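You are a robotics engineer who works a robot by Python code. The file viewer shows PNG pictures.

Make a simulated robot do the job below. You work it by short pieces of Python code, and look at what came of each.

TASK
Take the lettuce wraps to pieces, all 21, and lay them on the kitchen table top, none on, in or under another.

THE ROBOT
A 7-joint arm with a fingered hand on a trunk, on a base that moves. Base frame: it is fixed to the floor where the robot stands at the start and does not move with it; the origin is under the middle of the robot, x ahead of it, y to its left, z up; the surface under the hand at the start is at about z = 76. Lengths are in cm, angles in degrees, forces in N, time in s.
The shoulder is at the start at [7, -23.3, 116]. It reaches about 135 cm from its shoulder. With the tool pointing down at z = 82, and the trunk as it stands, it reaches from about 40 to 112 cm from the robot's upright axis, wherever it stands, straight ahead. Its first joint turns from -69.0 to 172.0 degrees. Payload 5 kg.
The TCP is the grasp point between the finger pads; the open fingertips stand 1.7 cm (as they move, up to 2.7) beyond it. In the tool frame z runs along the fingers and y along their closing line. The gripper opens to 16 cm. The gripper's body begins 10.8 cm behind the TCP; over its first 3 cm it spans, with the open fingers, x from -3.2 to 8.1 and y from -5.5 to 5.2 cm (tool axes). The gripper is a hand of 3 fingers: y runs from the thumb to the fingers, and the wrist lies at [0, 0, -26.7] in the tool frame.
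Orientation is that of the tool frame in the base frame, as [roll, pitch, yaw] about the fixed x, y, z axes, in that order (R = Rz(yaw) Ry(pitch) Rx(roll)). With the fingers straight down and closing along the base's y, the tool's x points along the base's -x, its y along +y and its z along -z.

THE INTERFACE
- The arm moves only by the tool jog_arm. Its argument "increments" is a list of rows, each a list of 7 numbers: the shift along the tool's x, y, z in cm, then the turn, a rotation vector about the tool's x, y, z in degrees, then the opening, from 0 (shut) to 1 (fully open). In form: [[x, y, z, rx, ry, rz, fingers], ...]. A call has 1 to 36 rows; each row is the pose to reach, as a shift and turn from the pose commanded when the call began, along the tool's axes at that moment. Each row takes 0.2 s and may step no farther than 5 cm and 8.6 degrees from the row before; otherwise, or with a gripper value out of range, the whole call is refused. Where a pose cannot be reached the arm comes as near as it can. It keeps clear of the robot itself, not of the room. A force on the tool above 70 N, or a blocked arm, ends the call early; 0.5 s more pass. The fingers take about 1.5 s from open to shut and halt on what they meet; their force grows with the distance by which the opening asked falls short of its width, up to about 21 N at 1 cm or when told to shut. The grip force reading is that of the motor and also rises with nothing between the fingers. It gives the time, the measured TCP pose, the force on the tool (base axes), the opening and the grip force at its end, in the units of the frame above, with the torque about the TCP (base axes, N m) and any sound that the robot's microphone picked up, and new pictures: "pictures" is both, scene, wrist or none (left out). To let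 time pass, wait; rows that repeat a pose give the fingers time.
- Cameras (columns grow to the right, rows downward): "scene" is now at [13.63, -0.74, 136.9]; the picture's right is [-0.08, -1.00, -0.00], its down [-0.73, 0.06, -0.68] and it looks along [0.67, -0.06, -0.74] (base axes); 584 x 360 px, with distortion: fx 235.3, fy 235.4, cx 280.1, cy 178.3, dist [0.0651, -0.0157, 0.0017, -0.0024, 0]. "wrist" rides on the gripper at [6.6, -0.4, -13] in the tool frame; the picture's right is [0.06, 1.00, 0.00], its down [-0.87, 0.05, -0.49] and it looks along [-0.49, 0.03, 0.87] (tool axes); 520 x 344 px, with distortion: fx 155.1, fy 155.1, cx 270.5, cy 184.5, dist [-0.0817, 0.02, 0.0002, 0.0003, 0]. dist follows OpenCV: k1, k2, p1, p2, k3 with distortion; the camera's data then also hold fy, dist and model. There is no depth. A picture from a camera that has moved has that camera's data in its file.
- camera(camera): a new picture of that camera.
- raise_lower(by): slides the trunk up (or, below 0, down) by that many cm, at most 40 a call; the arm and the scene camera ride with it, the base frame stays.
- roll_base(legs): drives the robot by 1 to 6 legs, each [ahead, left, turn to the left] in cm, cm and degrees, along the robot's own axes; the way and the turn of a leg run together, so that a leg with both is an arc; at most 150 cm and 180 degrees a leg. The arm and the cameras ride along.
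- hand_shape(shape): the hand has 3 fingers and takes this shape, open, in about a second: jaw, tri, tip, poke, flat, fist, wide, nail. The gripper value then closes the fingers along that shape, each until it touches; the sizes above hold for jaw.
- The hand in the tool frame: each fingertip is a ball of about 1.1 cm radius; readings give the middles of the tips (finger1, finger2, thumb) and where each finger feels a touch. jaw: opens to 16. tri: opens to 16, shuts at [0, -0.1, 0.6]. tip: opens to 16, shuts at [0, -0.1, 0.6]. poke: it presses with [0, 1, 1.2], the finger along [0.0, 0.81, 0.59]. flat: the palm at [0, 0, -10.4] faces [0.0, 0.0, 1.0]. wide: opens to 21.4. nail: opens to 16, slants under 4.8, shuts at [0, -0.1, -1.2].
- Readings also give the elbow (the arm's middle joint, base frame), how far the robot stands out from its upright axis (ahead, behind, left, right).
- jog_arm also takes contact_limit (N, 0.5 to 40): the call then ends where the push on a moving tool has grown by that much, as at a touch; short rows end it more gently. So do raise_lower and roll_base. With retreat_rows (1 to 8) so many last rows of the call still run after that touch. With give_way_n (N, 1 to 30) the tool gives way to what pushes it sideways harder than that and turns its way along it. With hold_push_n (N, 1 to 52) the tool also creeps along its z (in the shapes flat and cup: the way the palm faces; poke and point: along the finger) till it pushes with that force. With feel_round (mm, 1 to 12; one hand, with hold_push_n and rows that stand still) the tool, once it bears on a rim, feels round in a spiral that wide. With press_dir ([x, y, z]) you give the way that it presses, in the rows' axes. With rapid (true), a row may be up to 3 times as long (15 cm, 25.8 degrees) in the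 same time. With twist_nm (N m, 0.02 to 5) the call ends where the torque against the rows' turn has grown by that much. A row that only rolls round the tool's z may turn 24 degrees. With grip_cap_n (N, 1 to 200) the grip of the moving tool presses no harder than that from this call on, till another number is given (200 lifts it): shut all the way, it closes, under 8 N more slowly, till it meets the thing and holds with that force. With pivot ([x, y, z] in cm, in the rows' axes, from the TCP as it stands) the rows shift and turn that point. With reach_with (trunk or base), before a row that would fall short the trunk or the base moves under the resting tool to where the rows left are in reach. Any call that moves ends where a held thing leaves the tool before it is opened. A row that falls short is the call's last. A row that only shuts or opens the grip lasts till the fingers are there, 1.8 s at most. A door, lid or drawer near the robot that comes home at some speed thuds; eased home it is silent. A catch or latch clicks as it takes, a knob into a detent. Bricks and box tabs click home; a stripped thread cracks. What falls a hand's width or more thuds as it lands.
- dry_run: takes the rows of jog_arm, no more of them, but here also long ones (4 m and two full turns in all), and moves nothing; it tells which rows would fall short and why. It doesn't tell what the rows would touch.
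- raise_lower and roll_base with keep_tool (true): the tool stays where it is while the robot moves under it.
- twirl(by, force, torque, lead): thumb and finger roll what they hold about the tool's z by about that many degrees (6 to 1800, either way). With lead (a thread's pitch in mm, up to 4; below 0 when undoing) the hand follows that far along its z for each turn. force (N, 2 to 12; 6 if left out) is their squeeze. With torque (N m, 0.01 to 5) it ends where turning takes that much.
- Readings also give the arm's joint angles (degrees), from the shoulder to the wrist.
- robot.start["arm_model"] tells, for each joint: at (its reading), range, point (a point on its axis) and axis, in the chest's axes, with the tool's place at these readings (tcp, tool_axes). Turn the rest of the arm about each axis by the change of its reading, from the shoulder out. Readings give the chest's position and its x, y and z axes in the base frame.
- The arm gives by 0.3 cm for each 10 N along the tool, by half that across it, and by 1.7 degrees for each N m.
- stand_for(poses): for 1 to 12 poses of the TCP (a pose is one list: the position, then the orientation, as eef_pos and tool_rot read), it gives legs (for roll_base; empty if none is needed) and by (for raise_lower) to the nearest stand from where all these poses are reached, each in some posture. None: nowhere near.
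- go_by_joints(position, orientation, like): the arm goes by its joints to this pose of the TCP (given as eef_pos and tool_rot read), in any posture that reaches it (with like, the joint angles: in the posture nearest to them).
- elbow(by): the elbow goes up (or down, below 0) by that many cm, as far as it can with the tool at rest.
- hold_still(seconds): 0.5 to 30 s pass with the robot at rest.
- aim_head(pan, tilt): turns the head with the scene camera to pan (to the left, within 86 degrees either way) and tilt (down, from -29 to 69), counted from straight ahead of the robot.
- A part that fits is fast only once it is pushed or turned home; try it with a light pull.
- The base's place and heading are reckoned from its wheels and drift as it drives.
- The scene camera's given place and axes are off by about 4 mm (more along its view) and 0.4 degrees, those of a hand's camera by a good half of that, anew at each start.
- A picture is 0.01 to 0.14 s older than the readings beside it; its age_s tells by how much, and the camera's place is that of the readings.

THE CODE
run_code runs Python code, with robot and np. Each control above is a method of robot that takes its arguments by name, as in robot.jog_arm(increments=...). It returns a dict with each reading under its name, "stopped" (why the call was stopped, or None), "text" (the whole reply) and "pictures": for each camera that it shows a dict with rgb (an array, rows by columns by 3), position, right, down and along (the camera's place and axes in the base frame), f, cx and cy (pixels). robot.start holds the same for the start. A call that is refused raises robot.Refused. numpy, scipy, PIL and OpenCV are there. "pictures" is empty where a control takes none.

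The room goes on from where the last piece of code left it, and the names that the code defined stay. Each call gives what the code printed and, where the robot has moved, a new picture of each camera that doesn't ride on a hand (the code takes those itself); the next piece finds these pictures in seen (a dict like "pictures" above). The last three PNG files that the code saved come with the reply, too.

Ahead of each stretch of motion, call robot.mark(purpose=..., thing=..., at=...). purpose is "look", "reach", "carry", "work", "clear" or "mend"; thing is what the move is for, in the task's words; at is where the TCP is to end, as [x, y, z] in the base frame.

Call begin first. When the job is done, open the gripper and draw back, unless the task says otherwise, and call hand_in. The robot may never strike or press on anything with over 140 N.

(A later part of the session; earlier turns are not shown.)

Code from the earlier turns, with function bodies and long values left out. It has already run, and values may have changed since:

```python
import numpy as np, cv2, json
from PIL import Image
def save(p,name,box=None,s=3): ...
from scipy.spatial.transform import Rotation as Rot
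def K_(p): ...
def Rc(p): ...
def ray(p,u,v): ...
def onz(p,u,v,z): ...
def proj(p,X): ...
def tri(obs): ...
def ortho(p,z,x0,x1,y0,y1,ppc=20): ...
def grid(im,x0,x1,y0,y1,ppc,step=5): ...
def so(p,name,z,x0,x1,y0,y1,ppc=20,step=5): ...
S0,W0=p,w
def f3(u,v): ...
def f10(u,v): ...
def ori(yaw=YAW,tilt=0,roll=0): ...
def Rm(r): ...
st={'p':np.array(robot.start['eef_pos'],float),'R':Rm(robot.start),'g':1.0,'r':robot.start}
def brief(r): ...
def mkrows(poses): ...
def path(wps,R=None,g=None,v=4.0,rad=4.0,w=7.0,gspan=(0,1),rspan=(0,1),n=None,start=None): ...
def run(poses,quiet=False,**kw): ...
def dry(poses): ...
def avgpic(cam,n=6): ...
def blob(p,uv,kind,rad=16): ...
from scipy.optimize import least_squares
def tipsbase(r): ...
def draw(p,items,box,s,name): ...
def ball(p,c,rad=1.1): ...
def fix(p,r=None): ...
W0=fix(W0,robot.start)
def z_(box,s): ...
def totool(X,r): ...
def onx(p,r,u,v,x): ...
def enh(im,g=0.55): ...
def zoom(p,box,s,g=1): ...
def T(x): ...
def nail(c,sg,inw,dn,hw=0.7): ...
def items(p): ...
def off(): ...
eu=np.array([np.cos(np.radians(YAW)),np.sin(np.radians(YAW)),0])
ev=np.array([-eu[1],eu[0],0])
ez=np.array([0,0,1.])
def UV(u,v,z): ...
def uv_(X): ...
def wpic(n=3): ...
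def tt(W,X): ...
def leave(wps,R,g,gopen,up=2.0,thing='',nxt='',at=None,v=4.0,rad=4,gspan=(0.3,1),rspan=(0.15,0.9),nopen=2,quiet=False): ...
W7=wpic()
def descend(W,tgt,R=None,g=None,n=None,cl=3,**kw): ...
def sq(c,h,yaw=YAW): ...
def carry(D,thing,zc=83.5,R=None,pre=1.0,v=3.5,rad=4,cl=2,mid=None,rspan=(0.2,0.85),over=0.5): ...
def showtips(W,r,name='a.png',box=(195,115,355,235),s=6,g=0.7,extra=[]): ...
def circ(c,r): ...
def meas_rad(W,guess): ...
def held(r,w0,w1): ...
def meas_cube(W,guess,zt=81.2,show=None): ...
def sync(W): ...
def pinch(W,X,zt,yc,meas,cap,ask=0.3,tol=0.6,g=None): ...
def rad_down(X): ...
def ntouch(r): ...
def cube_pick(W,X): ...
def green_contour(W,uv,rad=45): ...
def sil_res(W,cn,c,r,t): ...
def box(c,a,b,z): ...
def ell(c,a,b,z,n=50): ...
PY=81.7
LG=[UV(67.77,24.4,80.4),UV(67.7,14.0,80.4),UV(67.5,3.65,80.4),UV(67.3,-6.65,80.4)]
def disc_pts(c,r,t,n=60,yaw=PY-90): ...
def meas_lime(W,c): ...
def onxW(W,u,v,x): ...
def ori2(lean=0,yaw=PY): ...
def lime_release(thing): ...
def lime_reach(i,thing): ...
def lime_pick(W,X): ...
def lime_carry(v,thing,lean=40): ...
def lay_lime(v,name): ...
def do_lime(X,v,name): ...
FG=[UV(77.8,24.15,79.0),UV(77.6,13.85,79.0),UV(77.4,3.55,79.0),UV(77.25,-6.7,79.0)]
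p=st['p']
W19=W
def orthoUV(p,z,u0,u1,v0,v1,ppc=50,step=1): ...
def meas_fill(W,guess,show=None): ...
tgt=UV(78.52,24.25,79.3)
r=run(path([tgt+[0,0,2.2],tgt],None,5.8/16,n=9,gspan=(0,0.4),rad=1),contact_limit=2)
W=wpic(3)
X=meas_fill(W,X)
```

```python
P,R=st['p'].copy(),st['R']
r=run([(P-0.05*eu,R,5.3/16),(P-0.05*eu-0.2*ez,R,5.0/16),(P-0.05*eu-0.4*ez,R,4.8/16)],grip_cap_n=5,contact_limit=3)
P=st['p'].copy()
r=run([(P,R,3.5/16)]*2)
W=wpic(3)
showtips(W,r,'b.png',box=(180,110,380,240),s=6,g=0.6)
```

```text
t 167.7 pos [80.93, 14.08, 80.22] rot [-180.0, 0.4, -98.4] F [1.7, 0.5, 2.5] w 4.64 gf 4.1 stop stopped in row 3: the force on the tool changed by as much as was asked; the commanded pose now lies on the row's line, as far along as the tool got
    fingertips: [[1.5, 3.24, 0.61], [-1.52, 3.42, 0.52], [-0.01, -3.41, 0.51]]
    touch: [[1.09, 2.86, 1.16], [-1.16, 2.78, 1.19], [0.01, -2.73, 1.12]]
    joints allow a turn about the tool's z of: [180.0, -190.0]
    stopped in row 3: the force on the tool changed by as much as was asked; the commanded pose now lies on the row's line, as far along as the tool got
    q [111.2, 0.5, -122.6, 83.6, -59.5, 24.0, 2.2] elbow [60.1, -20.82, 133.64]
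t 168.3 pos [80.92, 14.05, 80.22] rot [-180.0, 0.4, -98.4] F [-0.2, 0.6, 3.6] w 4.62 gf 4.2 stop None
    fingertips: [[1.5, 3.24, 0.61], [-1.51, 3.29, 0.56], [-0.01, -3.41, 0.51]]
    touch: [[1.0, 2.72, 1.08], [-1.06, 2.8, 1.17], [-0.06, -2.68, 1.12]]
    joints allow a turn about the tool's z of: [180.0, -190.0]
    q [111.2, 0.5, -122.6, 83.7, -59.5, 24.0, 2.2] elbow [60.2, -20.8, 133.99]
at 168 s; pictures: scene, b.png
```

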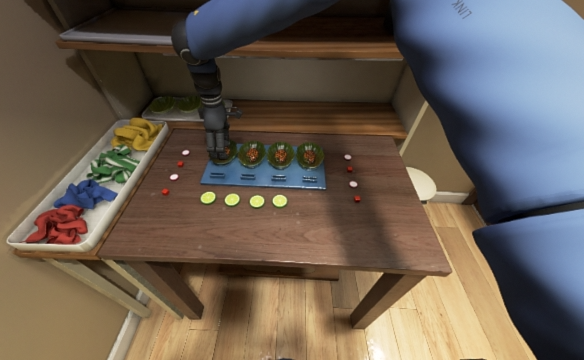

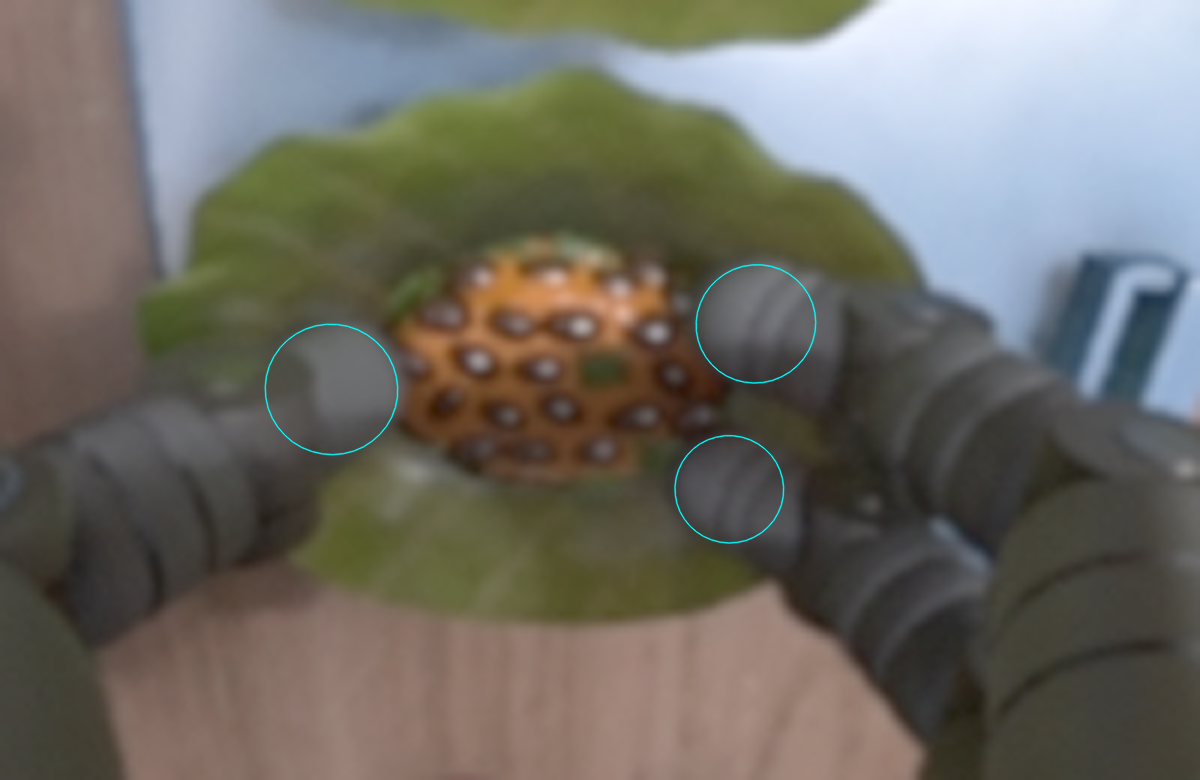

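```python
robot.mark(purpose='mend',thing='filling of the first lettuce wrap',at=[float(x) for x in st['p']-0.5*ez])
P,R=st['p'].copy(),st['R']; g=5.2/16
r=run([(P,R,g)]+[(P-d*ez,R,g) for d in (0.15,0.3,0.45,0.6,0.75,0.9)],contact_limit=2.5)
P=st['p'].copy()
r=run([(P,R,3.5/16)]*2,grip_cap_n=5)
def tilts(r):
    out=[]
    for c,t in zip(r['fingertips'],r.get('touch') or []):
        if isinstance(t,(list,tuple)): d=np.array(t)-c; out.append((round(np.degrees(np.arctan2(d[2],np.hypot(d[0],d[1])))),round(np.linalg.norm(d),2)))
    print('tilts',out); return out
tilts(r)
W=wpic(3)
showtips(W,r,'b.png',box=(180,110,380,240),s=6,g=0.6)
```

```text
t 170.0 pos [80.93, 14.06, 80.09] rot [-179.9, 0.3, -98.6] F [0.1, 0.1, 1.3] w 5.2 gf 0.2 stop stopped in row 4: the force on the tool changed by as much as was asked; the commanded pose now lies on the row's line, as far along as the tool got
    fingertips: [[1.5, 3.62, 0.6], [-1.47, 3.74, 0.64], [-0.02, -3.75, 0.54]]
    touch: [[0.99, 2.96, 1.19], [-1.03, 3.16, 1.24], [-0.17, -2.95, 1.27]]
    joints allow a turn about the tool's z of: [180.0, -190.0]
    stopped in row 4: the force on the tool changed by as much as was asked; the commanded pose now lies on the row's line, as far along as the tool got
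    q [111.0, 0.5, -122.6, 83.5, -59.6, 24.0, 2.1] elbow [60.28, -20.75, 133.8]
t 170.7 pos [80.93, 14.06, 80.12] rot [-179.9, 0.3, -98.6] F [-0.6, 0.2, 1.1] w 4.97 gf 4.8 stop None
    mean force: [-0.07, -0.01, 1.63]
    fingertips: [[1.51, 3.55, 0.57], [-1.54, 3.58, 0.58], [0.06, -3.6, 0.54]]
    touch: [[1.03, 2.89, 1.16], [-1.12, 2.98, 1.17], [-0.11, -2.77, 1.07]]
    joints allow a turn about the tool's z of: [180.0, -190.0]
    q [111.0, 0.5, -122.6, 83.5, -59.6, 24.0, 2.1] elbow [60.32, -20.85, 133.51]
tilts [(36, np.float64(1.01)), (39, np.float64(0.94)), (32, np.float64(1.0))]
at 171 s; pictures: scene, b.png
```

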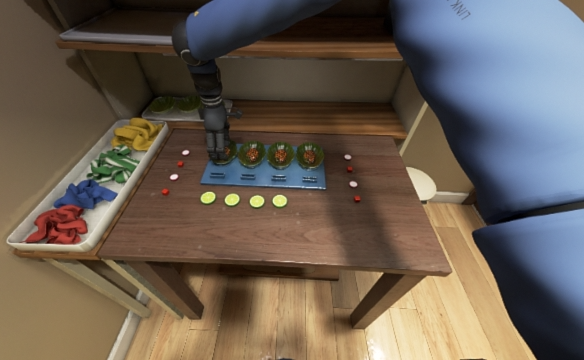

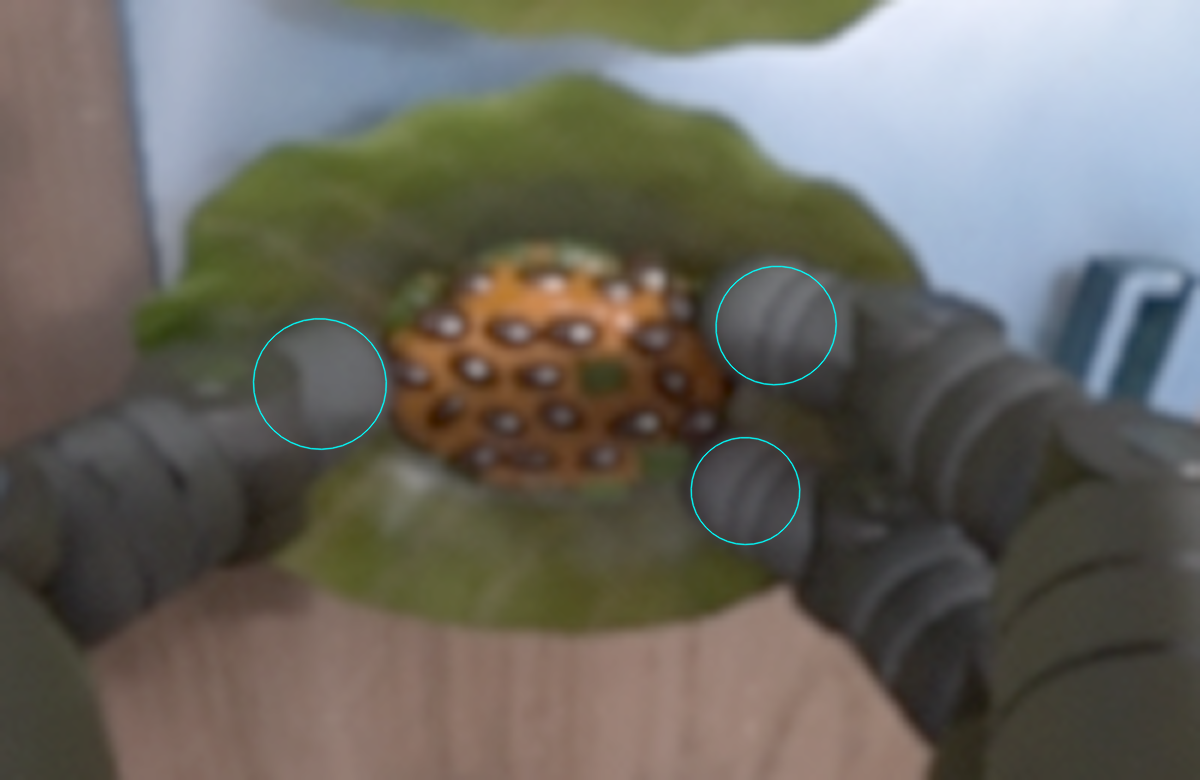

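```python
robot.mark(purpose='carry',thing='filling of the first lettuce wrap',at=[float(x) for x in UV(49,30,79)])
P,R,g=st['p'].copy(),st['R'],st['g']
r=run([(P+d*ez,R,g) for d in (0.1,0.25,0.45,0.7,0.9,1.0)]); tilts(r)
Wa=wpic(1)
import time; time.sleep(1.5)
Wb=wpic(1)
Image.fromarray(np.hstack([zoom(P_,(215,130,325,215),6,0.6) for P_ in (Wa,Wb)])).save('a.png')
```

```text
t 172.4 pos [81.01, 14.09, 81.02] rot [-179.9, 0.3, -98.5] F [-0.1, -0.4, 1.5] w 3.35 gf 4.8 stop stopped in row 6: the held thing left the tool; the commanded pose is now the measured one
    fingertips: [[1.51, 2.66, 0.63], [-1.44, 2.69, 0.64], [0.07, -2.55, 0.36]]
    touch: [[0.92, 2.51, 1.85], [-0.93, 2.6, 1.87], [-0.21, -2.7, 1.65]]
    joints allow a turn about the tool's z of: [180.0, -190.0]
    stopped in row 6: the held thing left the tool; the commanded pose is now the measured one
    q [111.6, 0.6, -122.3, 83.5, -60.0, 24.5, 2.0] elbow [60.1, -20.75, 134.42]
tilts [(63, np.float64(1.36)), (67, np.float64(1.33)), (76, np.float64(1.33))]
at 172 s; pictures: scene, a.png
```

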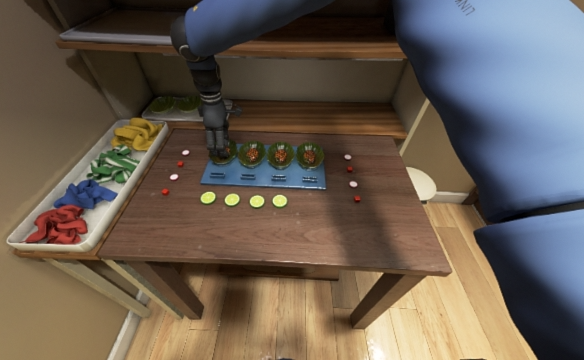

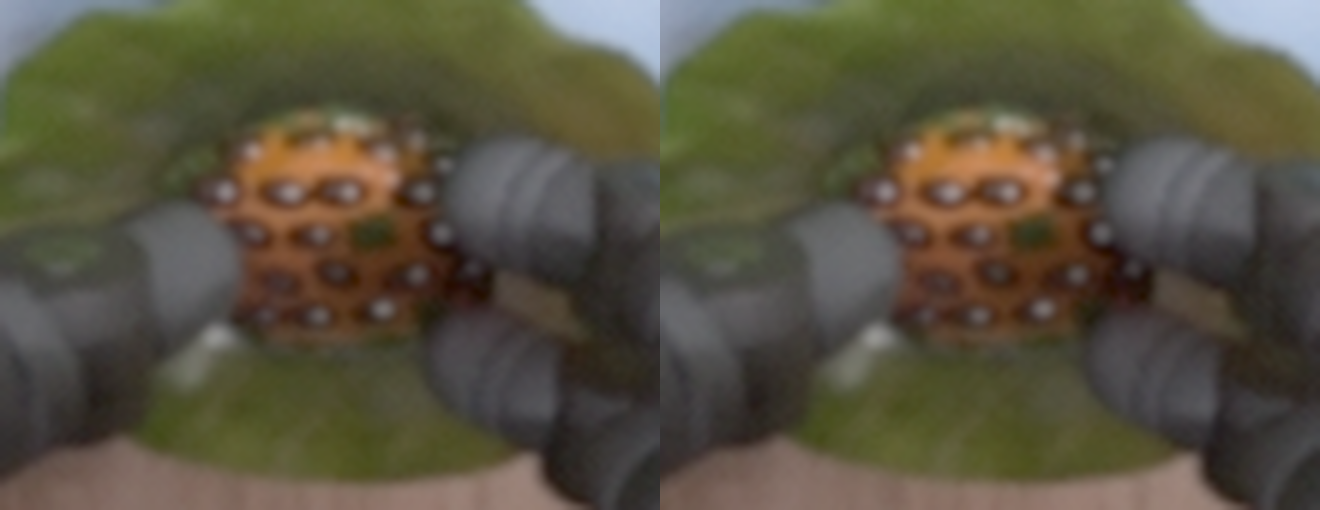

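```python
X=meas_fill(wpic(2),UV(78.3,24.25,78.6))
tgt=UV(78.3,24.2,79.6)
robot.mark(purpose='mend',thing='filling of the first lettuce wrap',at=[float(x) for x in tgt])
p=st['p']
up=path([p+1.8*ez],None,3.75/16,n=3,gspan=(0,0.5))
turn=path([np.r_[tgt[:2],82.6]],ori(PY-90),3.75/16,start=up[-1],w=8.3)
r=run(up+turn)
W=wpic(3); X=meas_fill(W,tgt); W21=W
showtips(W,r,'b.png',box=(180,110,380,240),s=6,g=0.6)
```

```text
filling [77.52 24.85 78.6 ] size 7.37 5.53 tool [-0.6   1.17  2.47]
t 176.7 pos [80.76, 13.9, 82.51] rot [-179.9, 0.3, 171.7] F [0.3, 0.7, 0.8] w 3.69 gf 0.0 stop None
    fingertips: [[1.39, 2.9, 0.53], [-1.57, 2.85, 0.66], [0.03, -3.05, 0.47]]
    joints allow a turn about the tool's z of: [90.0, -280.0]
    q [106.4, 3.4, -111.8, 82.1, -71.6, 18.5, 87.0] elbow [61.25, -23.21, 130.2]
filling [78.55 24.28 78.6 ] size 6.7 4.43 tool [-0.21  0.12  4.13]
at 177 s; pictures: scene, b.png
```

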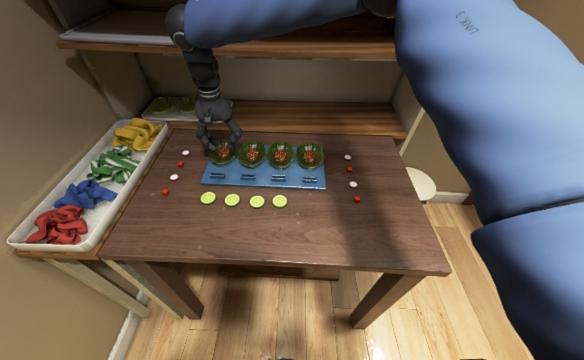

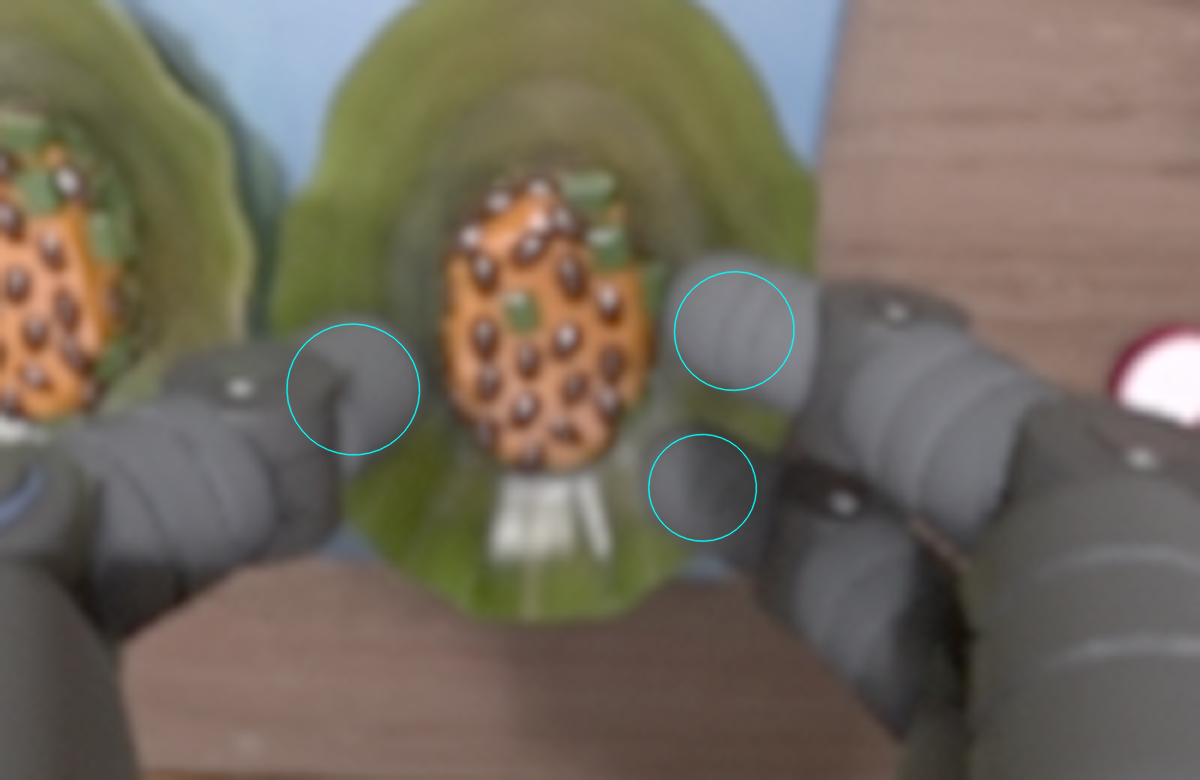

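```python
P=st['p']+st['R']@np.array([-0.1,0.05,0])
r=run(path([np.r_[P[:2],80.6]],n=3)+[(np.r_[P[:2],z],st['R'],st['g']) for z in np.arange(80.35,79.0,-0.2)],contact_limit=2.5)
tilts(r)
W=wpic(3)
showtips(W,r,'b.png',box=(180,110,380,240),s=6,g=0.6)
```

```text
t 178.7 pos [80.9, 13.93, 80.36] rot [179.8, 0.2, 171.6] F [0.1, 0.8, 0.3] w 3.67 gf 0.1 stop stopped in row 7: the force on the tool changed by as much as was asked; the commanded pose now lies on the row's line, as far along as the tool got
    fingertips: [[1.39, 2.9, 0.53], [-1.44, 2.89, 0.66], [0.03, -3.05, 0.47]]
    touch: [-, [-1.49, 4.62, 0.43], [0.01, -4.3, 0.38]]
    joints allow a turn about the tool's z of: [90.0, -280.0]
    stopped in row 7: the force on the tool changed by as much as was asked; the commanded pose now lies on the row's line, as far along as the tool got
    q [104.8, 3.3, -112.2, 81.5, -70.9, 17.3, 86.6] elbow [61.92, -23.3, 128.67]
tilts [(-8, np.float64(1.75)), (-4, np.float64(1.25))]
at 179 s; pictures: scene, b.png
```

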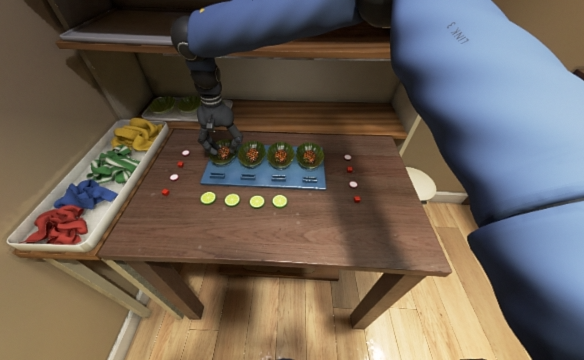

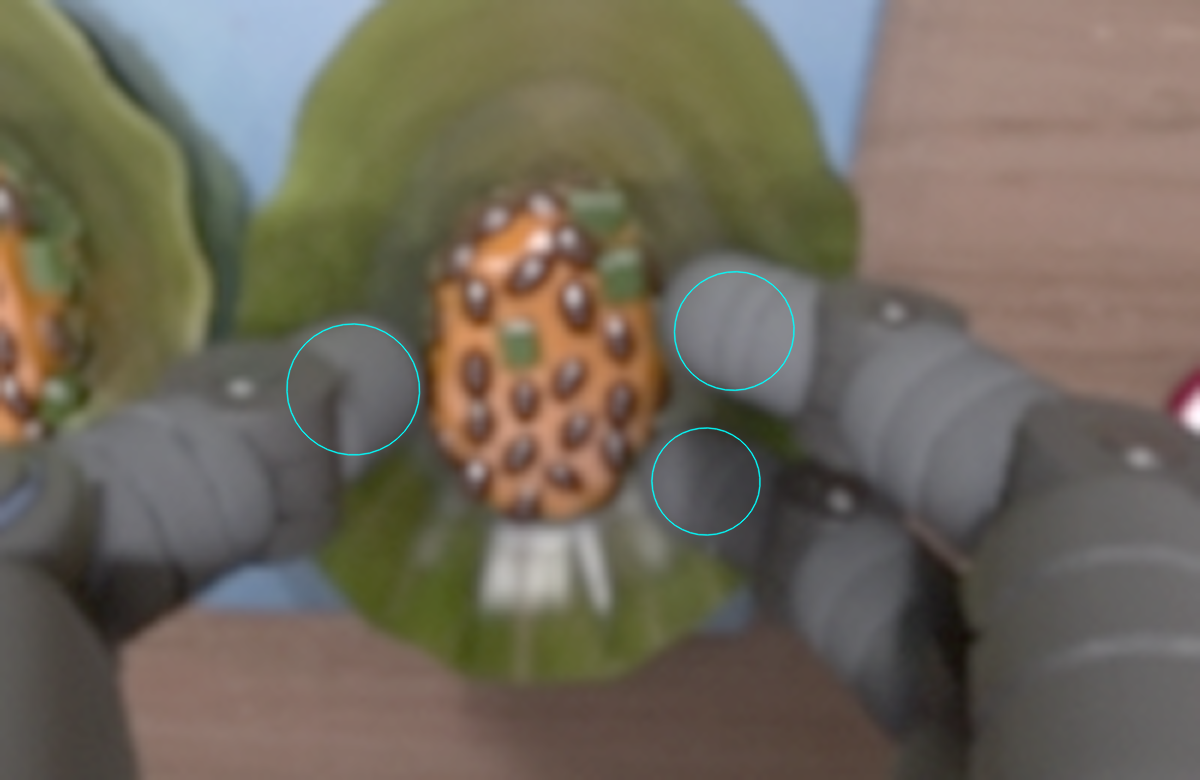

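```python
P,R=st['p'].copy(),st['R']; g=3.25/16
r=run([(P,R,g)]+[(P-d*ez,R,g) for d in (0.15,0.3,0.45,0.6,0.75,0.9)],contact_limit=2.5); tilts(r)
P=st['p'].copy()
r=run([(P,R,2.0/16)]*2,grip_cap_n=5); tilts(r)
W=wpic(3)
showtips(W,r,'b.png',box=(180,110,380,240),s=6,g=0.6)
```

```text
t 179.7 pos [80.85, 13.97, 80.36] rot [179.9, 0.2, 171.6] F [0.2, -0.5, 1.1] w 3.18 gf 0.0 stop stopped in row 3: the held thing left the tool; the commanded pose is now the measured one
    fingertips: [[1.5, 2.7, 0.57], [-1.48, 2.69, 0.61], [0.0, -2.78, 0.49]]
    joints allow a turn about the tool's z of: [90.0, -280.0]
    stopped in row 3: the held thing left the tool; the commanded pose is now the measured one
    q [104.8, 3.2, -112.2, 81.5, -70.9, 17.3, 86.7] elbow [61.84, -23.03, 128.66]
tilts []
t 180.5 pos [80.89, 14.01, 80.31] rot [179.9, 0.2, 171.6] F [-0.7, -0.8, 1.8] w 3.0 gf 4.8 stop None
    fingertips: [[1.43, 2.47, 0.58], [-1.42, 2.53, 0.71], [-0.09, -2.76, 0.53]]
    touch: [[1.38, 1.83, 1.06], [-1.21, 1.8, 1.13], [-0.03, -1.84, 1.02]]
    joints allow a turn about the tool's z of: [90.0, -280.0]
    q [104.7, 3.2, -112.2, 81.5, -70.9, 17.3, 86.6] elbow [61.44, -22.83, 128.28]
tilts [(37, np.float64(0.8)), (29, np.float64(0.87)), (28, np.float64(1.04))]
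at 180 s; pictures: scene, b.png
```

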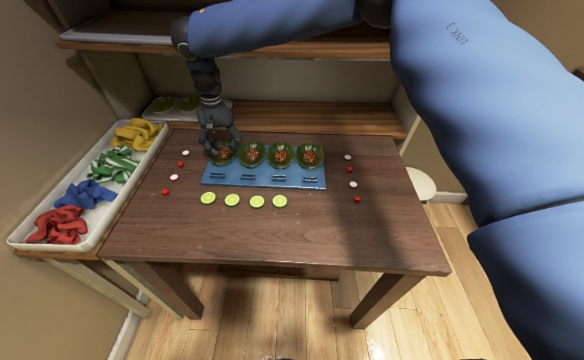

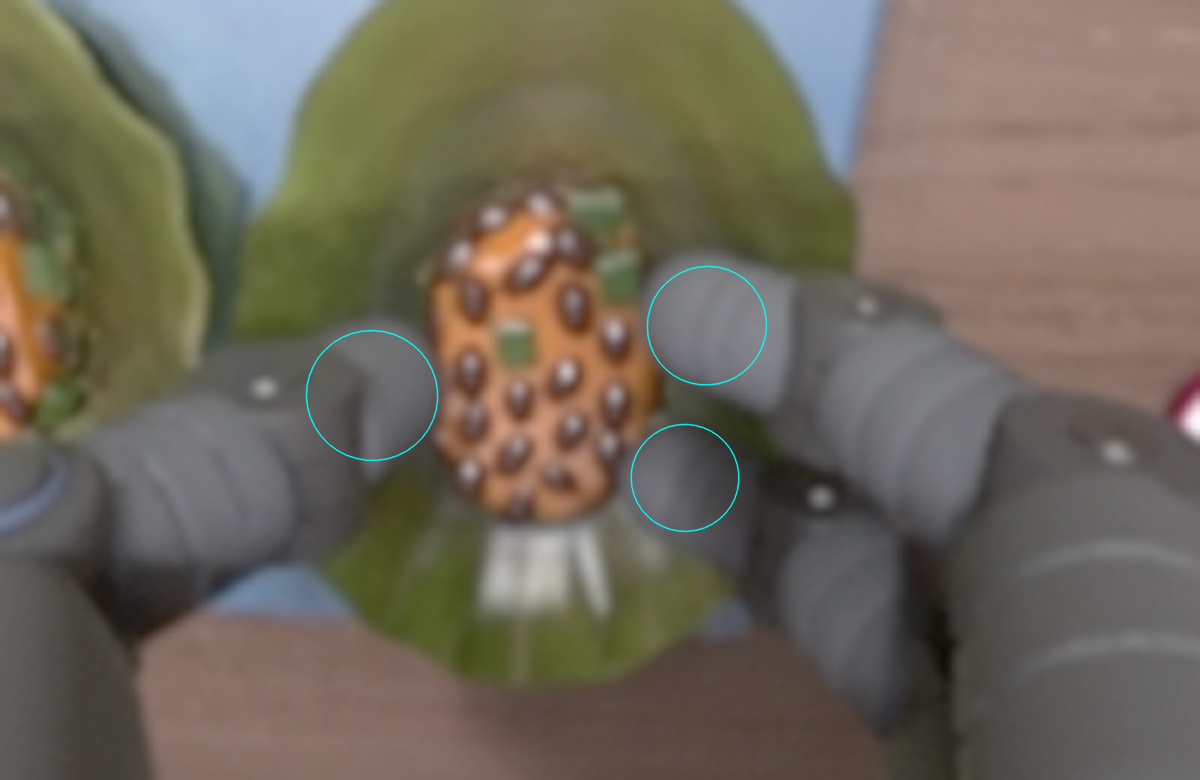

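```python
P,R=st['p'].copy(),st['R']; g=3.42/16
r=run([(P,R,g)]+[(P-d*ez,R,g) for d in (0.15,0.3,0.45,0.6,0.75,0.9)],contact_limit=4); tilts(r)
P=st['p'].copy()
r=run([(P,R,2.0/16)]*3,grip_cap_n=5); tilts(r)
Wa=wpic(1)
r=run([(P+d*ez,R,2.0/16) for d in (0.1,0.25,0.45,0.7,0.9,1.0)]); tilts(r)
Wb=wpic(1)
Image.fromarray(np.hstack([zoom(P_,(215,130,325,215),6,0.6) for P_ in (Wa,Wb)])).save('a.png')
```

```text
t 182.3 pos [80.92, 13.99, 80.17] rot [179.8, 0.2, 171.6] F [1.3, -0.1, 0.5] w 3.67 gf 0.1 stop stopped in row 5: the force on the tool changed by as much as was asked; the commanded pose now lies on the row's line, as far along as the tool got
    fingertips: [[1.48, 2.66, 0.6], [-1.44, 2.66, 0.48], [0.06, -2.91, 0.35]]
    touch: [[1.32, 3.18, 0.74], [-1.43, 2.86, 0.67], [0.02, -2.75, 0.68]]
    joints allow a turn about the tool's z of: [90.0, -280.0]
    stopped in row 5: the force on the tool changed by as much as was asked; the commanded pose now lies on the row's line, as far along as the tool got
    q [104.6, 3.3, -112.1, 81.5, -70.9, 17.1, 86.6] elbow [61.81, -22.8, 127.97]
tilts [(14, np.float64(0.56)), (43, np.float64(0.28)), (63, np.float64(0.37))]
t 183.3 pos [80.92, 13.98, 80.17] rot [179.9, 0.2, 171.6] F [-0.7, -0.5, 0.8] w 3.53 gf 5.4 stop None
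    mean force: [0.08, -0.08, 1.0]
    fingertips: [[1.46, 2.55, 0.5], [-1.57, 2.72, 0.65], [0.02, -2.75, 0.41]]
    touch: [[1.22, 1.83, 1.07], [-1.31, 2.24, 0.9], [-0.1, -1.93, 0.98]]
    joints allow a turn about the tool's z of: [90.0, -280.0]
    q [104.6, 3.3, -112.2, 81.5, -70.9, 17.1, 86.6] elbow [61.81, -22.8, 127.97]
tilts [(37, np.float64(0.95)), (25, np.float64(0.6)), (35, np.float64(1.01))]
t 185.0 pos [80.93, 13.92, 80.93] rot [179.9, 0.2, 171.6] F [-0.3, 0.0, 0.4] w 2.4 gf 4.4 stop stopped in row 6: the held thing left the tool; the commanded pose is now the measured one
    fingertips: [[1.49, 2.01, 0.52], [-1.5, 2.08, 0.66], [0.01, -2.13, 0.26]]
    touch: [[0.94, 1.83, 1.71], -, -]
    joints allow a turn about the tool's z of: [90.0, -280.0]
    stopped in row 6: the held thing left the tool; the commanded pose is now the measured one
    q [105.0, 3.3, -111.8, 81.5, -71.4, 17.5, 86.5] elbow [61.39, -23.04, 128.52]
tilts [(64, np.float64(1.32))]
at 185 s; pictures: scene, a.png
```

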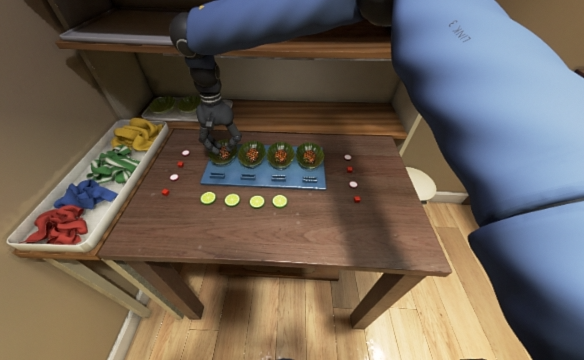

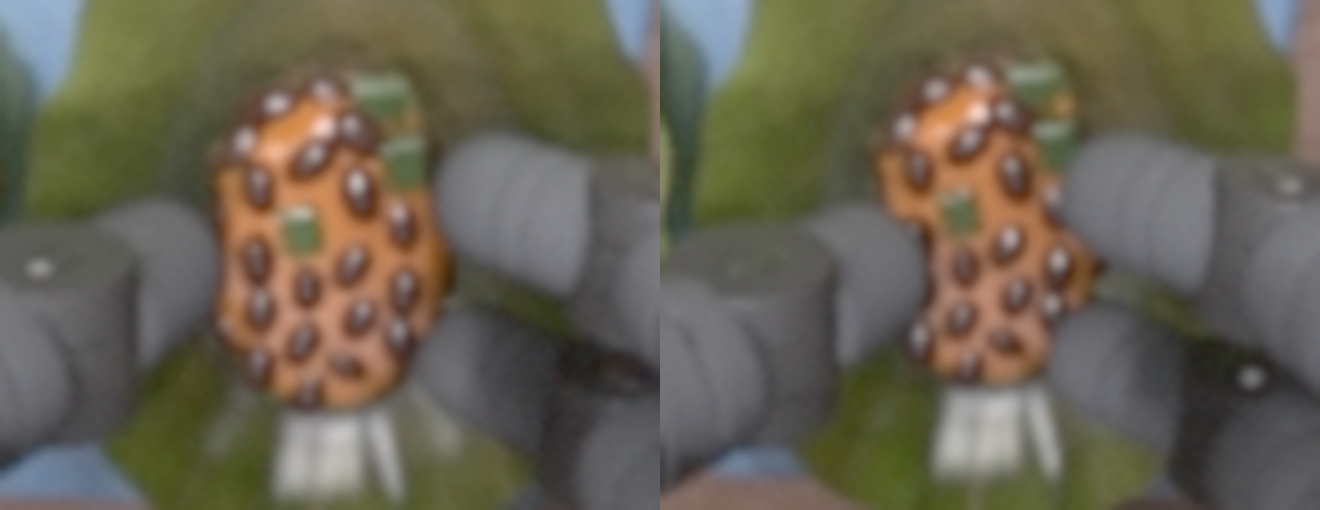

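```python
CY=PY-90
ca=np.array([np.cos(np.radians(CY)),np.sin(np.radians(CY)),0]); cb=np.array([-ca[1],ca[0],0])
LEAN=34
def rotA(deg): return Rot.from_rotvec(np.radians(deg)*ca).as_matrix()   # >0: the cup's right side goes down
Rg=rotA(-LEAN)@ori(CY); print('tool z',Rg[:,2],'tool y',Rg[:,1])
GOFF=4.42*cb+2.9*ez        # TCP from the middle of the cup's underside
LIP=-4.75*cb+3.15*ez       # the pouring lip, same origin
def cup_pose(c,th=0): return c+rotA(th)@GOFF, rotA(th)@Rg
def pour_pose(lip,th): return lip+rotA(th)@(GOFF-LIP), rotA(th)@Rg
def dr(name,poses):
    t=robot.dry_run(increments=mkrows([(p,R,0.1) for p,R in poses]))['text'].split('\n')[0]; print(name,t[:260])
c1=UV(78.1,24.25,76.8)
for name,(fu,fv),(cu,cv) in [('B',(48.5,9.5),(48.5,16)),('C',(48.5,29.5),(48.5,36)),('A',(55.5,-13),(55.5,-6.5)),('R1',(55,-28),(55,-8)),('R2',(66,-28),(81,-31.5))]:
    lip=UV(fu,fv,76.4)
    dr(name,[cup_pose(c1),cup_pose(c1+6*ez),pour_pose(lip+4*ez,0),pour_pose(lip,45),pour_pose(lip,70),pour_pose(lip,95),pour_pose(lip+3*ez,45),cup_pose(UV(cu,cv,76))])
for i,c in enumerate([UV(77.9,13.9,76.8),UV(77.7,3.6,76.8),UV(77.5,-6.7,76.8)]): dr('pick%d'%(i+2),[cup_pose(c)])
```

```text
tool z [-0.08072296 -0.5533358  -0.82903757] tool y [ 0.11967671  0.82035406 -0.5591929 ]
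B would fall short: row 1, 2, 3 (row 1: joint 2, 5 at its end (1 is at the shoulder); short by 1.4 cm and 9.0 degrees; another posture of the arm reaches the last pose; with reach_with the robot looks for a place from which the rows are in reach)
C would fall short: row 1, 2, 3, 4, 8 (row 1: joint 2, 5 at its end (1 is at the shoulder); short by 1.4 cm and 9.0 degrees; no clear posture reaches the last pose from here; it does with the base 0.0 cm ahead and 20.0 to the left; it does with the tool turned b
A would fall short: row 1, 2, 3 (row 1: joint 2, 5 at its end (1 is at the shoulder); short by 1.4 cm and 9.0 degrees; another posture of the arm reaches the last pose; with reach_with the robot looks for a place from which the rows are in reach)
R1 would fall short: row 1, 2, 3 (row 1: joint 2, 5 at its end (1 is at the shoulder); short by 1.4 cm and 9.0 degrees; another posture of the arm reaches the last pose; with reach_with the robot looks for a place from which the rows are in reach)
R2 would fall short: row 1, 2, 3 (row 1: joint 2, 5 at its end (1 is at the shoulder); short by 1.4 cm and 9.0 degrees; another posture of the arm reaches the last pose; with reach_with the robot looks for a place from which the rows are in reach)
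pick2 every row is in reach
pick3 every row is in reach
pick4 every row is in reach
at 185 s; pictures: scene
```

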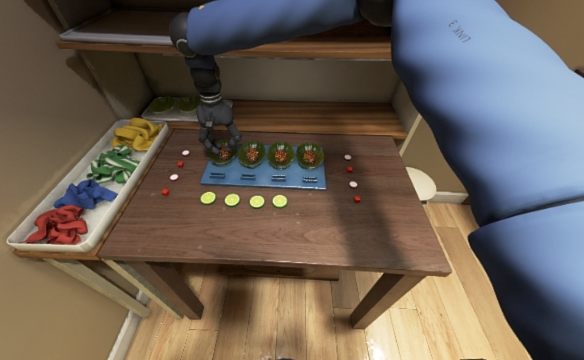

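```python
am=robot.start['arm_model']; AT=np.array(am['at']); RG=np.array(am['range']); PT=np.array(am['point']); AX=np.array(am['axis']); AX/=np.linalg.norm(AX,axis=1)[:,None]
TCP0=np.array(am['tcp']); TA=np.array(am['tool_axes']).T
def fk(q):
    R=np.eye(3); t=np.zeros(3); pts=[]
    for i in range(7):
        pts.append(R@PT[i]+t)
        Ri=Rot.from_rotvec(np.radians(q[i]-AT[i])*AX[i]).as_matrix()
        t=R@(PT[i]-Ri@PT[i])+t; R=R@Ri
    return R@TCP0+t,R@TA,np.array(pts)
rr=st['r']; CH=np.array(rr['chest position']); CA=np.array(rr['chest axes']).T
p_,R_,_=fk(np.array(rr['joint angles'])); print(CA@p_+CH,rr['eef_pos'],np.round(CA@R_-Rm(rr),2))
def ik(P,R,sh=(0,0,0),q0=None,m=3):
    Pc=CA.T@(P-CH-np.array(sh)); Rc_=CA.T@R; q0=np.array(rr['joint angles']) if q0 is None else q0
    def f(q):
        p,Rq,_=fk(q); return np.r_[p-Pc,30*Rot.from_matrix(Rc_.T@Rq).as_rotvec(),0.0005*(q-q0)]
    s=least_squares(f,np.clip(q0,RG[:,0]+m+.1,RG[:,1]-m-.1),bounds=(RG[:,0]+m,RG[:,1]-m),max_nfev=60)
    return s.x,np.linalg.norm(s.fun[:6])
def posesets():
    d={'p1':[cup_pose(c1),cup_pose(c1+6*ez)],'p4':[cup_pose(UV(77.5,-6.7,76.8))]}
    for name,(fu,fv),(cu,cv) in [('B',(48.5,9.5),(48.5,16)),('C',(48.5,29.5),(48.5,36)),('A',(55.5,-13),(55.5,-6.5)),('R1',(55,-28),(55,-8)),('R2',(66,-28),(81,-31.5))]:
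        lip=UV(fu,fv,76.4); d[name]=[pour_pose(lip+4*ez,0),pour_pose(lip,50),pour_pose(lip,92),cup_pose(UV(cu,cv,76))]
    return d
for sh in [(0,0,0),(0,0,10),(0,0,20),(0,10,0),(0,20,0),(0,10,10),(0,15,10),(0,20,10)]:
    print(sh,{k:[round(ik(P,R,sh)[1],1) for P,R in v] for k,v in posesets().items()}.__repr__().replace('np.float64',''))
```

```text
[80.55605449 14.0999876  81.36619222] [80.93, 13.92, 80.93] [[-0. -0.  0.]
 [-0.  0. -0.]
 [-0. -0. -0.]]
(0, 0, 0) {'p1': [(6.0), (6.1)], 'p4': [(0.0)], 'B': [(0.0), (0.0), (0.7), (0.0)], 'C': [(9.0), (0.0), (0.0), (10.0)], 'A': [(0.0), (0.0), (0.0), (0.0)], 'R1': [(0.0), (0.0), (0.0), (0.0)], 'R2': [(0.0), (0.0), (0.0), (0.0)]}
(0, 0, 10) {'p1': [(6.0), (6.0)], 'p4': [(0.0)], 'B': [(0.0), (0.0), (0.0), (0.6)], 'C': [(9.5), (0.0), (0.0), (10.4)], 'A': [(0.0), (0.0), (0.0), (0.0)], 'R1': [(0.0), (0.0), (0.0), (0.0)], 'R2': [(0.0), (0.0), (0.0), (0.0)]}
(0, 0, 20) {'p1': [(6.4), (6.1)], 'p4': [(0.0)], 'B': [(0.3), (0.0), (0.0), (1.2)], 'C': [(9.9), (0.0), (0.0), (10.8)], 'A': [(0.0), (0.0), (0.0), (0.0)], 'R1': [(0.0), (0.0), (0.0), (0.0)], 'R2': [(0.0), (0.0), (0.0), (0.0)]}
(0, 10, 0) {'p1': [(1.5), (1.7)], 'p4': [(0.0)], 'B': [(0.0), (0.0), (0.5), (0.0)], 'C': [(3.9), (0.0), (0.0), (4.8)], 'A': [(0.0), (0.0), (0.0), (0.0)], 'R1': [(0.0), (0.0), (0.0), (0.0)], 'R2': [(0.0), (0.0), (0.0), (0.0)]}
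(0, 20, 0) {'p1': [(0.0), (0.0)], 'p4': [(0.0)], 'B': [(0.0), (0.2), (0.0), (0.0)], 'C': [(0.0), (0.0), (0.0), (0.0)], 'A': [(0.0), (0.0), (0.0), (0.0)], 'R1': [(2.9), (0.0), (0.0), (0.0)], 'R2': [(1.4), (0.0), (0.0), (0.0)]}
(0, 10, 10) {'p1': [(1.5), (1.5)], 'p4': [(0.0)], 'B': [(0.0), (0.0), (0.0), (0.0)], 'C': [(4.4), (0.0), (0.0), (5.4)], 'A': [(0.0), (0.0), (0.0), (0.0)], 'R1': [(0.0), (0.0), (0.0), (0.0)], 'R2': [(0.0), (0.0), (0.0), (0.0)]}
(0, 15, 10) {'p1': [(0.0), (0.0)], 'p4': [(0.0)], 'B': [(0.0), (0.0), (0.0), (0.0)], 'C': [(2.0), (0.0), (0.0), (2.9)], 'A': [(0.0), (0.0), (0.0), (0.0)], 'R1': [(0.0), (0.0), (0.0), (0.0)], 'R2': [(0.0), (0.0), (0.0), (0.0)]}
(0, 20, 10) {'p1': [(0.0), (0.0)], 'p4': [(0.0)], 'B': [(0.0), (0.0), (0.0), (0.0)], 'C': [(0.0), (0.0), (0.0), (0.5)], 'A': [(0.0), (0.0), (0.0), (0.0)], 'R1': [(0.8), (0.0), (0.0), (0.0)], 'R2': [(0.0), (0.0), (0.0), (0.0)]}
at 185 s; pictures: none, as the robot has not moved
```

```python
def Rz(d): return Rot.from_euler('z',d,degrees=True).as_matrix()
def grasp_geom(al,depth=0.9):
    na,nb=-np.sin(np.radians(al)),np.cos(np.radians(al)); A,B=6.4,4.62
    h=np.hypot(A*na,B*nb); p=(A*A*na*ca+B*B*nb*cb)/h; n=na*ca+nb*cb
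    lean=np.degrees(np.arctan(h*0.435/2.85)); t=np.cross(n,ez)
    R=Rot.from_rotvec(-np.radians(lean)*t).as_matrix()@ori(CY+al)
    k=depth*np.cos(np.radians(lean)); g=p*(1-0.435*k/2.85)+(3.17-k)*ez
    return g-0.55*R[:,2],R,lean
for al in (0,20,25,30):
    G_,R_,l=grasp_geom(al); print(al,np.round([G_@ca,G_@cb,G_[2]],2),round(l,1),np.round(R_[:,2],2))
def cup_pose(c,th=0,yaw=0): M=Rz(yaw)@rotA(th); return c+M@GOFF, M@Rg
def pour_pose(lip,th,yaw=0): M=Rz(yaw)@rotA(th); return lip+M@(GOFF-LIP), M@Rg
for al in (20,25,30):
    GOFF,Rg,_=grasp_geom(al)
    print('al',al,'picks',[round(float(ik(*cup_pose(c))[1]),1) for c in (c1,c1+6*ez,UV(77.9,13.9,76.8),UV(77.5,-6.7,76.8))])
    for name,(fu,fv),(cu,cv) in [('B',(48.5,9.5),(48.5,16)),('C',(48.5,29.5),(48.5,36)),('A',(55.5,-13),(55.5,-6.5)),('R1',(55,-28),(55,-8)),('R2',(66,-28),(81,-31.5))]:
        lip=UV(fu,fv,76.4)
        print('  ',name,{yaw:[round(float(ik(P,R)[1]),1) for P,R in [pour_pose(lip+4*ez,10,yaw),pour_pose(lip,50,yaw),pour_pose(lip,92,yaw),cup_pose(UV(cu,cv,76),0,yaw)]] for yaw in (-al,0,20)})
S=avgpic('scene',2)
for uv in [(122,358),(135,322),(196,318),(147,313)]: print(np.round(onz(S0,*uv,0),1))
```

```text
0 [0.   4.42 2.88] 35.2 [-0.08 -0.57 -0.82]
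20 [-2.68  3.98  2.89] 36.6 [ 0.12 -0.58 -0.8 ]
25 [-3.23  3.76  2.89] 37.3 [ 0.17 -0.58 -0.8 ]
30 [-3.73  3.51  2.89] 38.0 [ 0.23 -0.57 -0.79]
al 20 picks [4.8, 4.7, 0.0, 0.0]
   B {-20: [0.0, 0.0, 10.7, 1.3], 0: [0.0, 0.0, 6.2, 2.5], 20: [0.0, 0.4, 0.8, 3.0]}
   C {-20: [6.2, 0.0, 0.0, 11.3], 0: [6.7, 0.0, 0.0, 11.9], 20: [6.2, 0.0, 0.0, 11.4]}
   A {-20: [0.0, 2.6, 6.2, 0.0], 0: [0.0, 3.2, 0.6, 0.0], 20: [1.2, 3.0, 0.0, 0.0]}
   R1 {-20: [0.0, 4.0, 1.6, 0.0], 0: [1.6, 3.8, 0.0, 0.0], 20: [7.0, 2.8, 0.0, 0.0]}
   R2 {-20: [0.0, 0.0, 0.0, 0.0], 0: [0.0, 0.0, 0.0, 0.0], 20: [0.0, 0.0, 0.0, 0.0]}
al 25 picks [4.3, 4.3, 0.0, 0.0]
   B {-25: [0.0, 0.0, 12.1, 1.6], 0: [0.0, 0.4, 7.4, 3.0], 20: [0.0, 1.8, 2.0, 3.3]}
   C {-25: [6.7, 0.0, 2.0, 11.6], 0: [7.2, 0.0, 0.0, 12.3], 20: [6.4, 0.0, 0.0, 11.4]}
   A {-25: [0.0, 3.4, 8.8, 0.0], 0: [0.0, 4.6, 1.8, 0.0], 20: [2.6, 4.3, 0.0, 0.0]}
   R1 {-25: [0.0, 5.3, 4.2, 0.0], 0: [3.0, 5.2, 0.0, 0.0], 20: [8.4, 3.8, 0.0, 0.0]}
   R2 {-25: [0.0, 0.0, 0.0, 0.0], 0: [0.0, 0.0, 0.0, 0.0], 20: [0.5, 0.0, 0.0, 0.0]}
al 30 picks [3.9, 3.8, 0.0, 0.0]
   B {-30: [0.0, 0.0, 12.3, 2.0], 0: [0.0, 1.5, 8.4, 3.6], 20: [0.0, 3.1, 3.1, 3.7]}
   C {-30: [7.3, 0.0, 5.1, 12.1], 0: [7.6, 0.0, 0.0, 12.6], 20: [6.5, 0.0, 0.0, 11.4]}
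   A {-30: [0.0, 3.9, 11.1, 0.0], 0: [0.0, 6.1, 2.9, 0.0], 20: [4.1, 5.6, 0.0, 0.0]}
   R1 {-30: [0.0, 6.5, 6.8, 0.0], 0: [4.4, 6.5, 0.0, 0.0], 20: [9.8, 4.8, 0.0, 0.9]}
   R2 {-30: [0.0, 0.0, 0.5, 0.0], 0: [0.0, 0.0, 0.0, 0.0], 20: [1.8, 0.0, 0.0, 0.0]}
[35.8 68.7  0. ]
[49.5 67.9  0. ]
[48.  38.6  0. ]
[52.8 63.3  0. ]
at 185 s; pictures: none, as the robot has not moved
```

```python
GOFF,Rg,LEAN=grasp_geom(0)
print(st['r']['stands out'],st['r']['robot x, y, heading'])
plan={'1':((48.5,8),(48.5,14.5)),'2':((48.5,27),(48.5,33.5)),'3':((56,-28),(55.5,-8)),'4':((66,-28),(81,-31.5)),'3b':((55.5,-12.5),(55.5,-6.5))}
for sh in [(0,14,0),(0,16,0),(0,18,0),(0,17,8),(-4,17,0)]:
    out={'picks':[round(float(ik(*cup_pose(c),sh)[1]),1) for c in (c1,c1+4*ez+3*cb,UV(77.5,-6.7,76.8))]}
    for k,((fu,fv),(cu,cv)) in plan.items():
        lip=UV(fu,fv,76.4)
        out[k]=[round(float(ik(P,R,sh)[1]),1) for P,R in [pour_pose(lip+4*ez,20),pour_pose(lip,55),pour_pose(lip,92),cup_pose(UV(cu,cv,76))]]
    print(sh,out)
save(W0,'a.png',(120,0,520,90),4)
```

```text
[86.3, 28.0, 28.0, 32.0] [0.32, -0.1, -0.1]
(0, 14, 0) {'picks': [0.3, 1.8, 0.0], '1': [0.0, 0.3, 0.1, 0.0], '2': [0.0, 0.0, 0.0, 2.1], '3': [0.0, 0.0, 0.0, 0.0], '4': [0.0, 0.0, 0.0, 0.0], '3b': [0.0, 0.0, 0.0, 0.0]}
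(0, 16, 0) {'picks': [0.0, 1.0, 0.0], '1': [0.0, 0.6, 0.0, 0.0], '2': [0.0, 0.0, 0.0, 1.2], '3': [0.0, 0.0, 0.0, 0.0], '4': [0.0, 0.0, 0.0, 0.1], '3b': [0.0, 0.0, 0.0, 0.0]}
(0, 18, 0) {'picks': [0.0, 0.4, 0.0], '1': [0.0, 0.7, 0.0, 0.0], '2': [0.0, 0.0, 0.0, 0.2], '3': [0.0, 0.0, 0.0, 0.0], '4': [0.0, 0.0, 0.0, 0.2], '3b': [0.0, 0.0, 0.0, 0.0]}
(0, 17, 8) {'picks': [0.0, 0.4, 0.0], '1': [0.0, 0.0, 0.0, 0.0], '2': [0.0, 0.0, 0.0, 1.2], '3': [0.0, 0.0, 0.0, 0.0], '4': [0.0, 0.0, 0.0, 0.0], '3b': [0.0, 0.0, 0.0, 0.0]}
(-4, 17, 0) {'picks': [1.2, 2.0, 0.0], '1': [0.0, 0.0, 0.0, 0.0], '2': [0.0, 0.0, 0.0, 0.9], '3': [0.0, 0.0, 0.0, 0.0], '4': [0.0, 0.0, 0.0, 0.0], '3b': [0.0, 0.0, 0.0, 0.0]}
at 185 s; pictures: a.png
```

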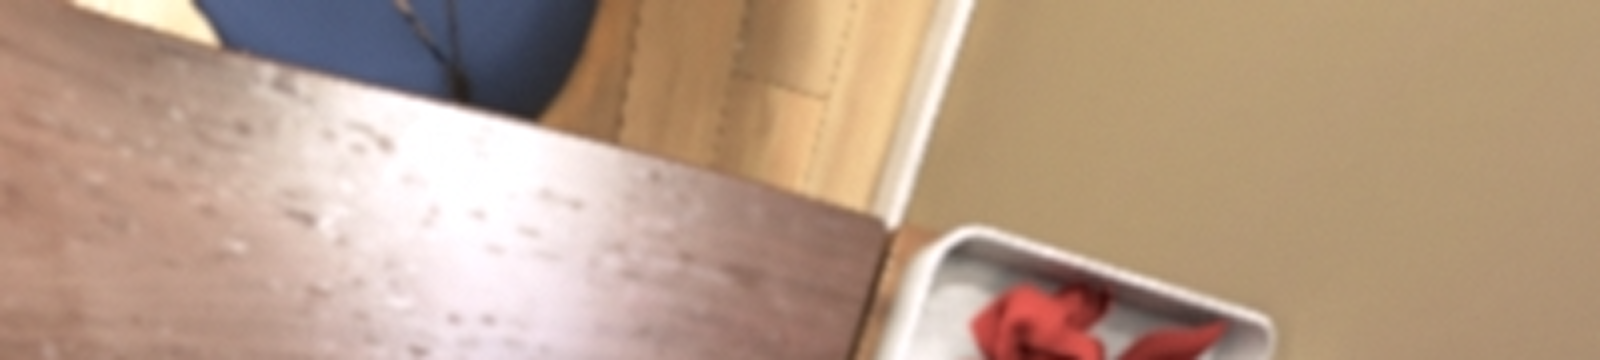

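```python
robot.mark(purpose='clear',thing='filling of the first lettuce wrap',at=[float(x) for x in st['p']+5*ez])
r=run(path([st['p']+5*ez],None,1.7/16,gspan=(0.4,1),n=4))
robot.mark(purpose='look',thing='floor left of the robot',at=[float(x) for x in st['p']])
r=robot.aim_head(pan=80,tilt=65); brief(r)
SL=r['pictures']['scene']; SLe=dict(SL,rgb=enh(SL['rgb'],0.8))
t=np.linspace(0,2*np.pi,60)
draw(SLe,[(np.c_[0.3+28*np.cos(t),18+28*np.sin(t),0*t],(255,0,0))],(0,0,584,360),2,'a.png');
```

```text
t 186.3 pos [81.02, 13.84, 85.82] rot [179.9, 0.2, 171.6] F [0.3, -0.4, -0.6] w 1.94 gf 5.0 stop None
    fingertips: [[1.53, 1.67, 0.64], [-1.53, 1.99, 0.59], [0.05, -1.84, 0.42]]
    joints allow a turn about the tool's z of: [90.0, -280.0]
    q [109.8, 3.2, -113.2, 82.4, -70.6, 22.1, 87.3] elbow [60.45, -22.88, 133.18]
t 188.3 pos [81.0, 13.85, 85.79] rot [179.9, 0.2, 171.6] F [0.1, 0.4, -0.7] w 1.47 gf 4.8 stop None
    fingertips: [[1.47, 1.47, 0.49], [-1.53, 1.43, 0.44], [-0.08, -1.61, 0.32]]
    q [109.8, 3.2, -113.2, 82.4, -70.6, 22.0, 87.3] elbow [60.45, -22.88, 133.18]
at 188 s; pictures: scene, a.png
```

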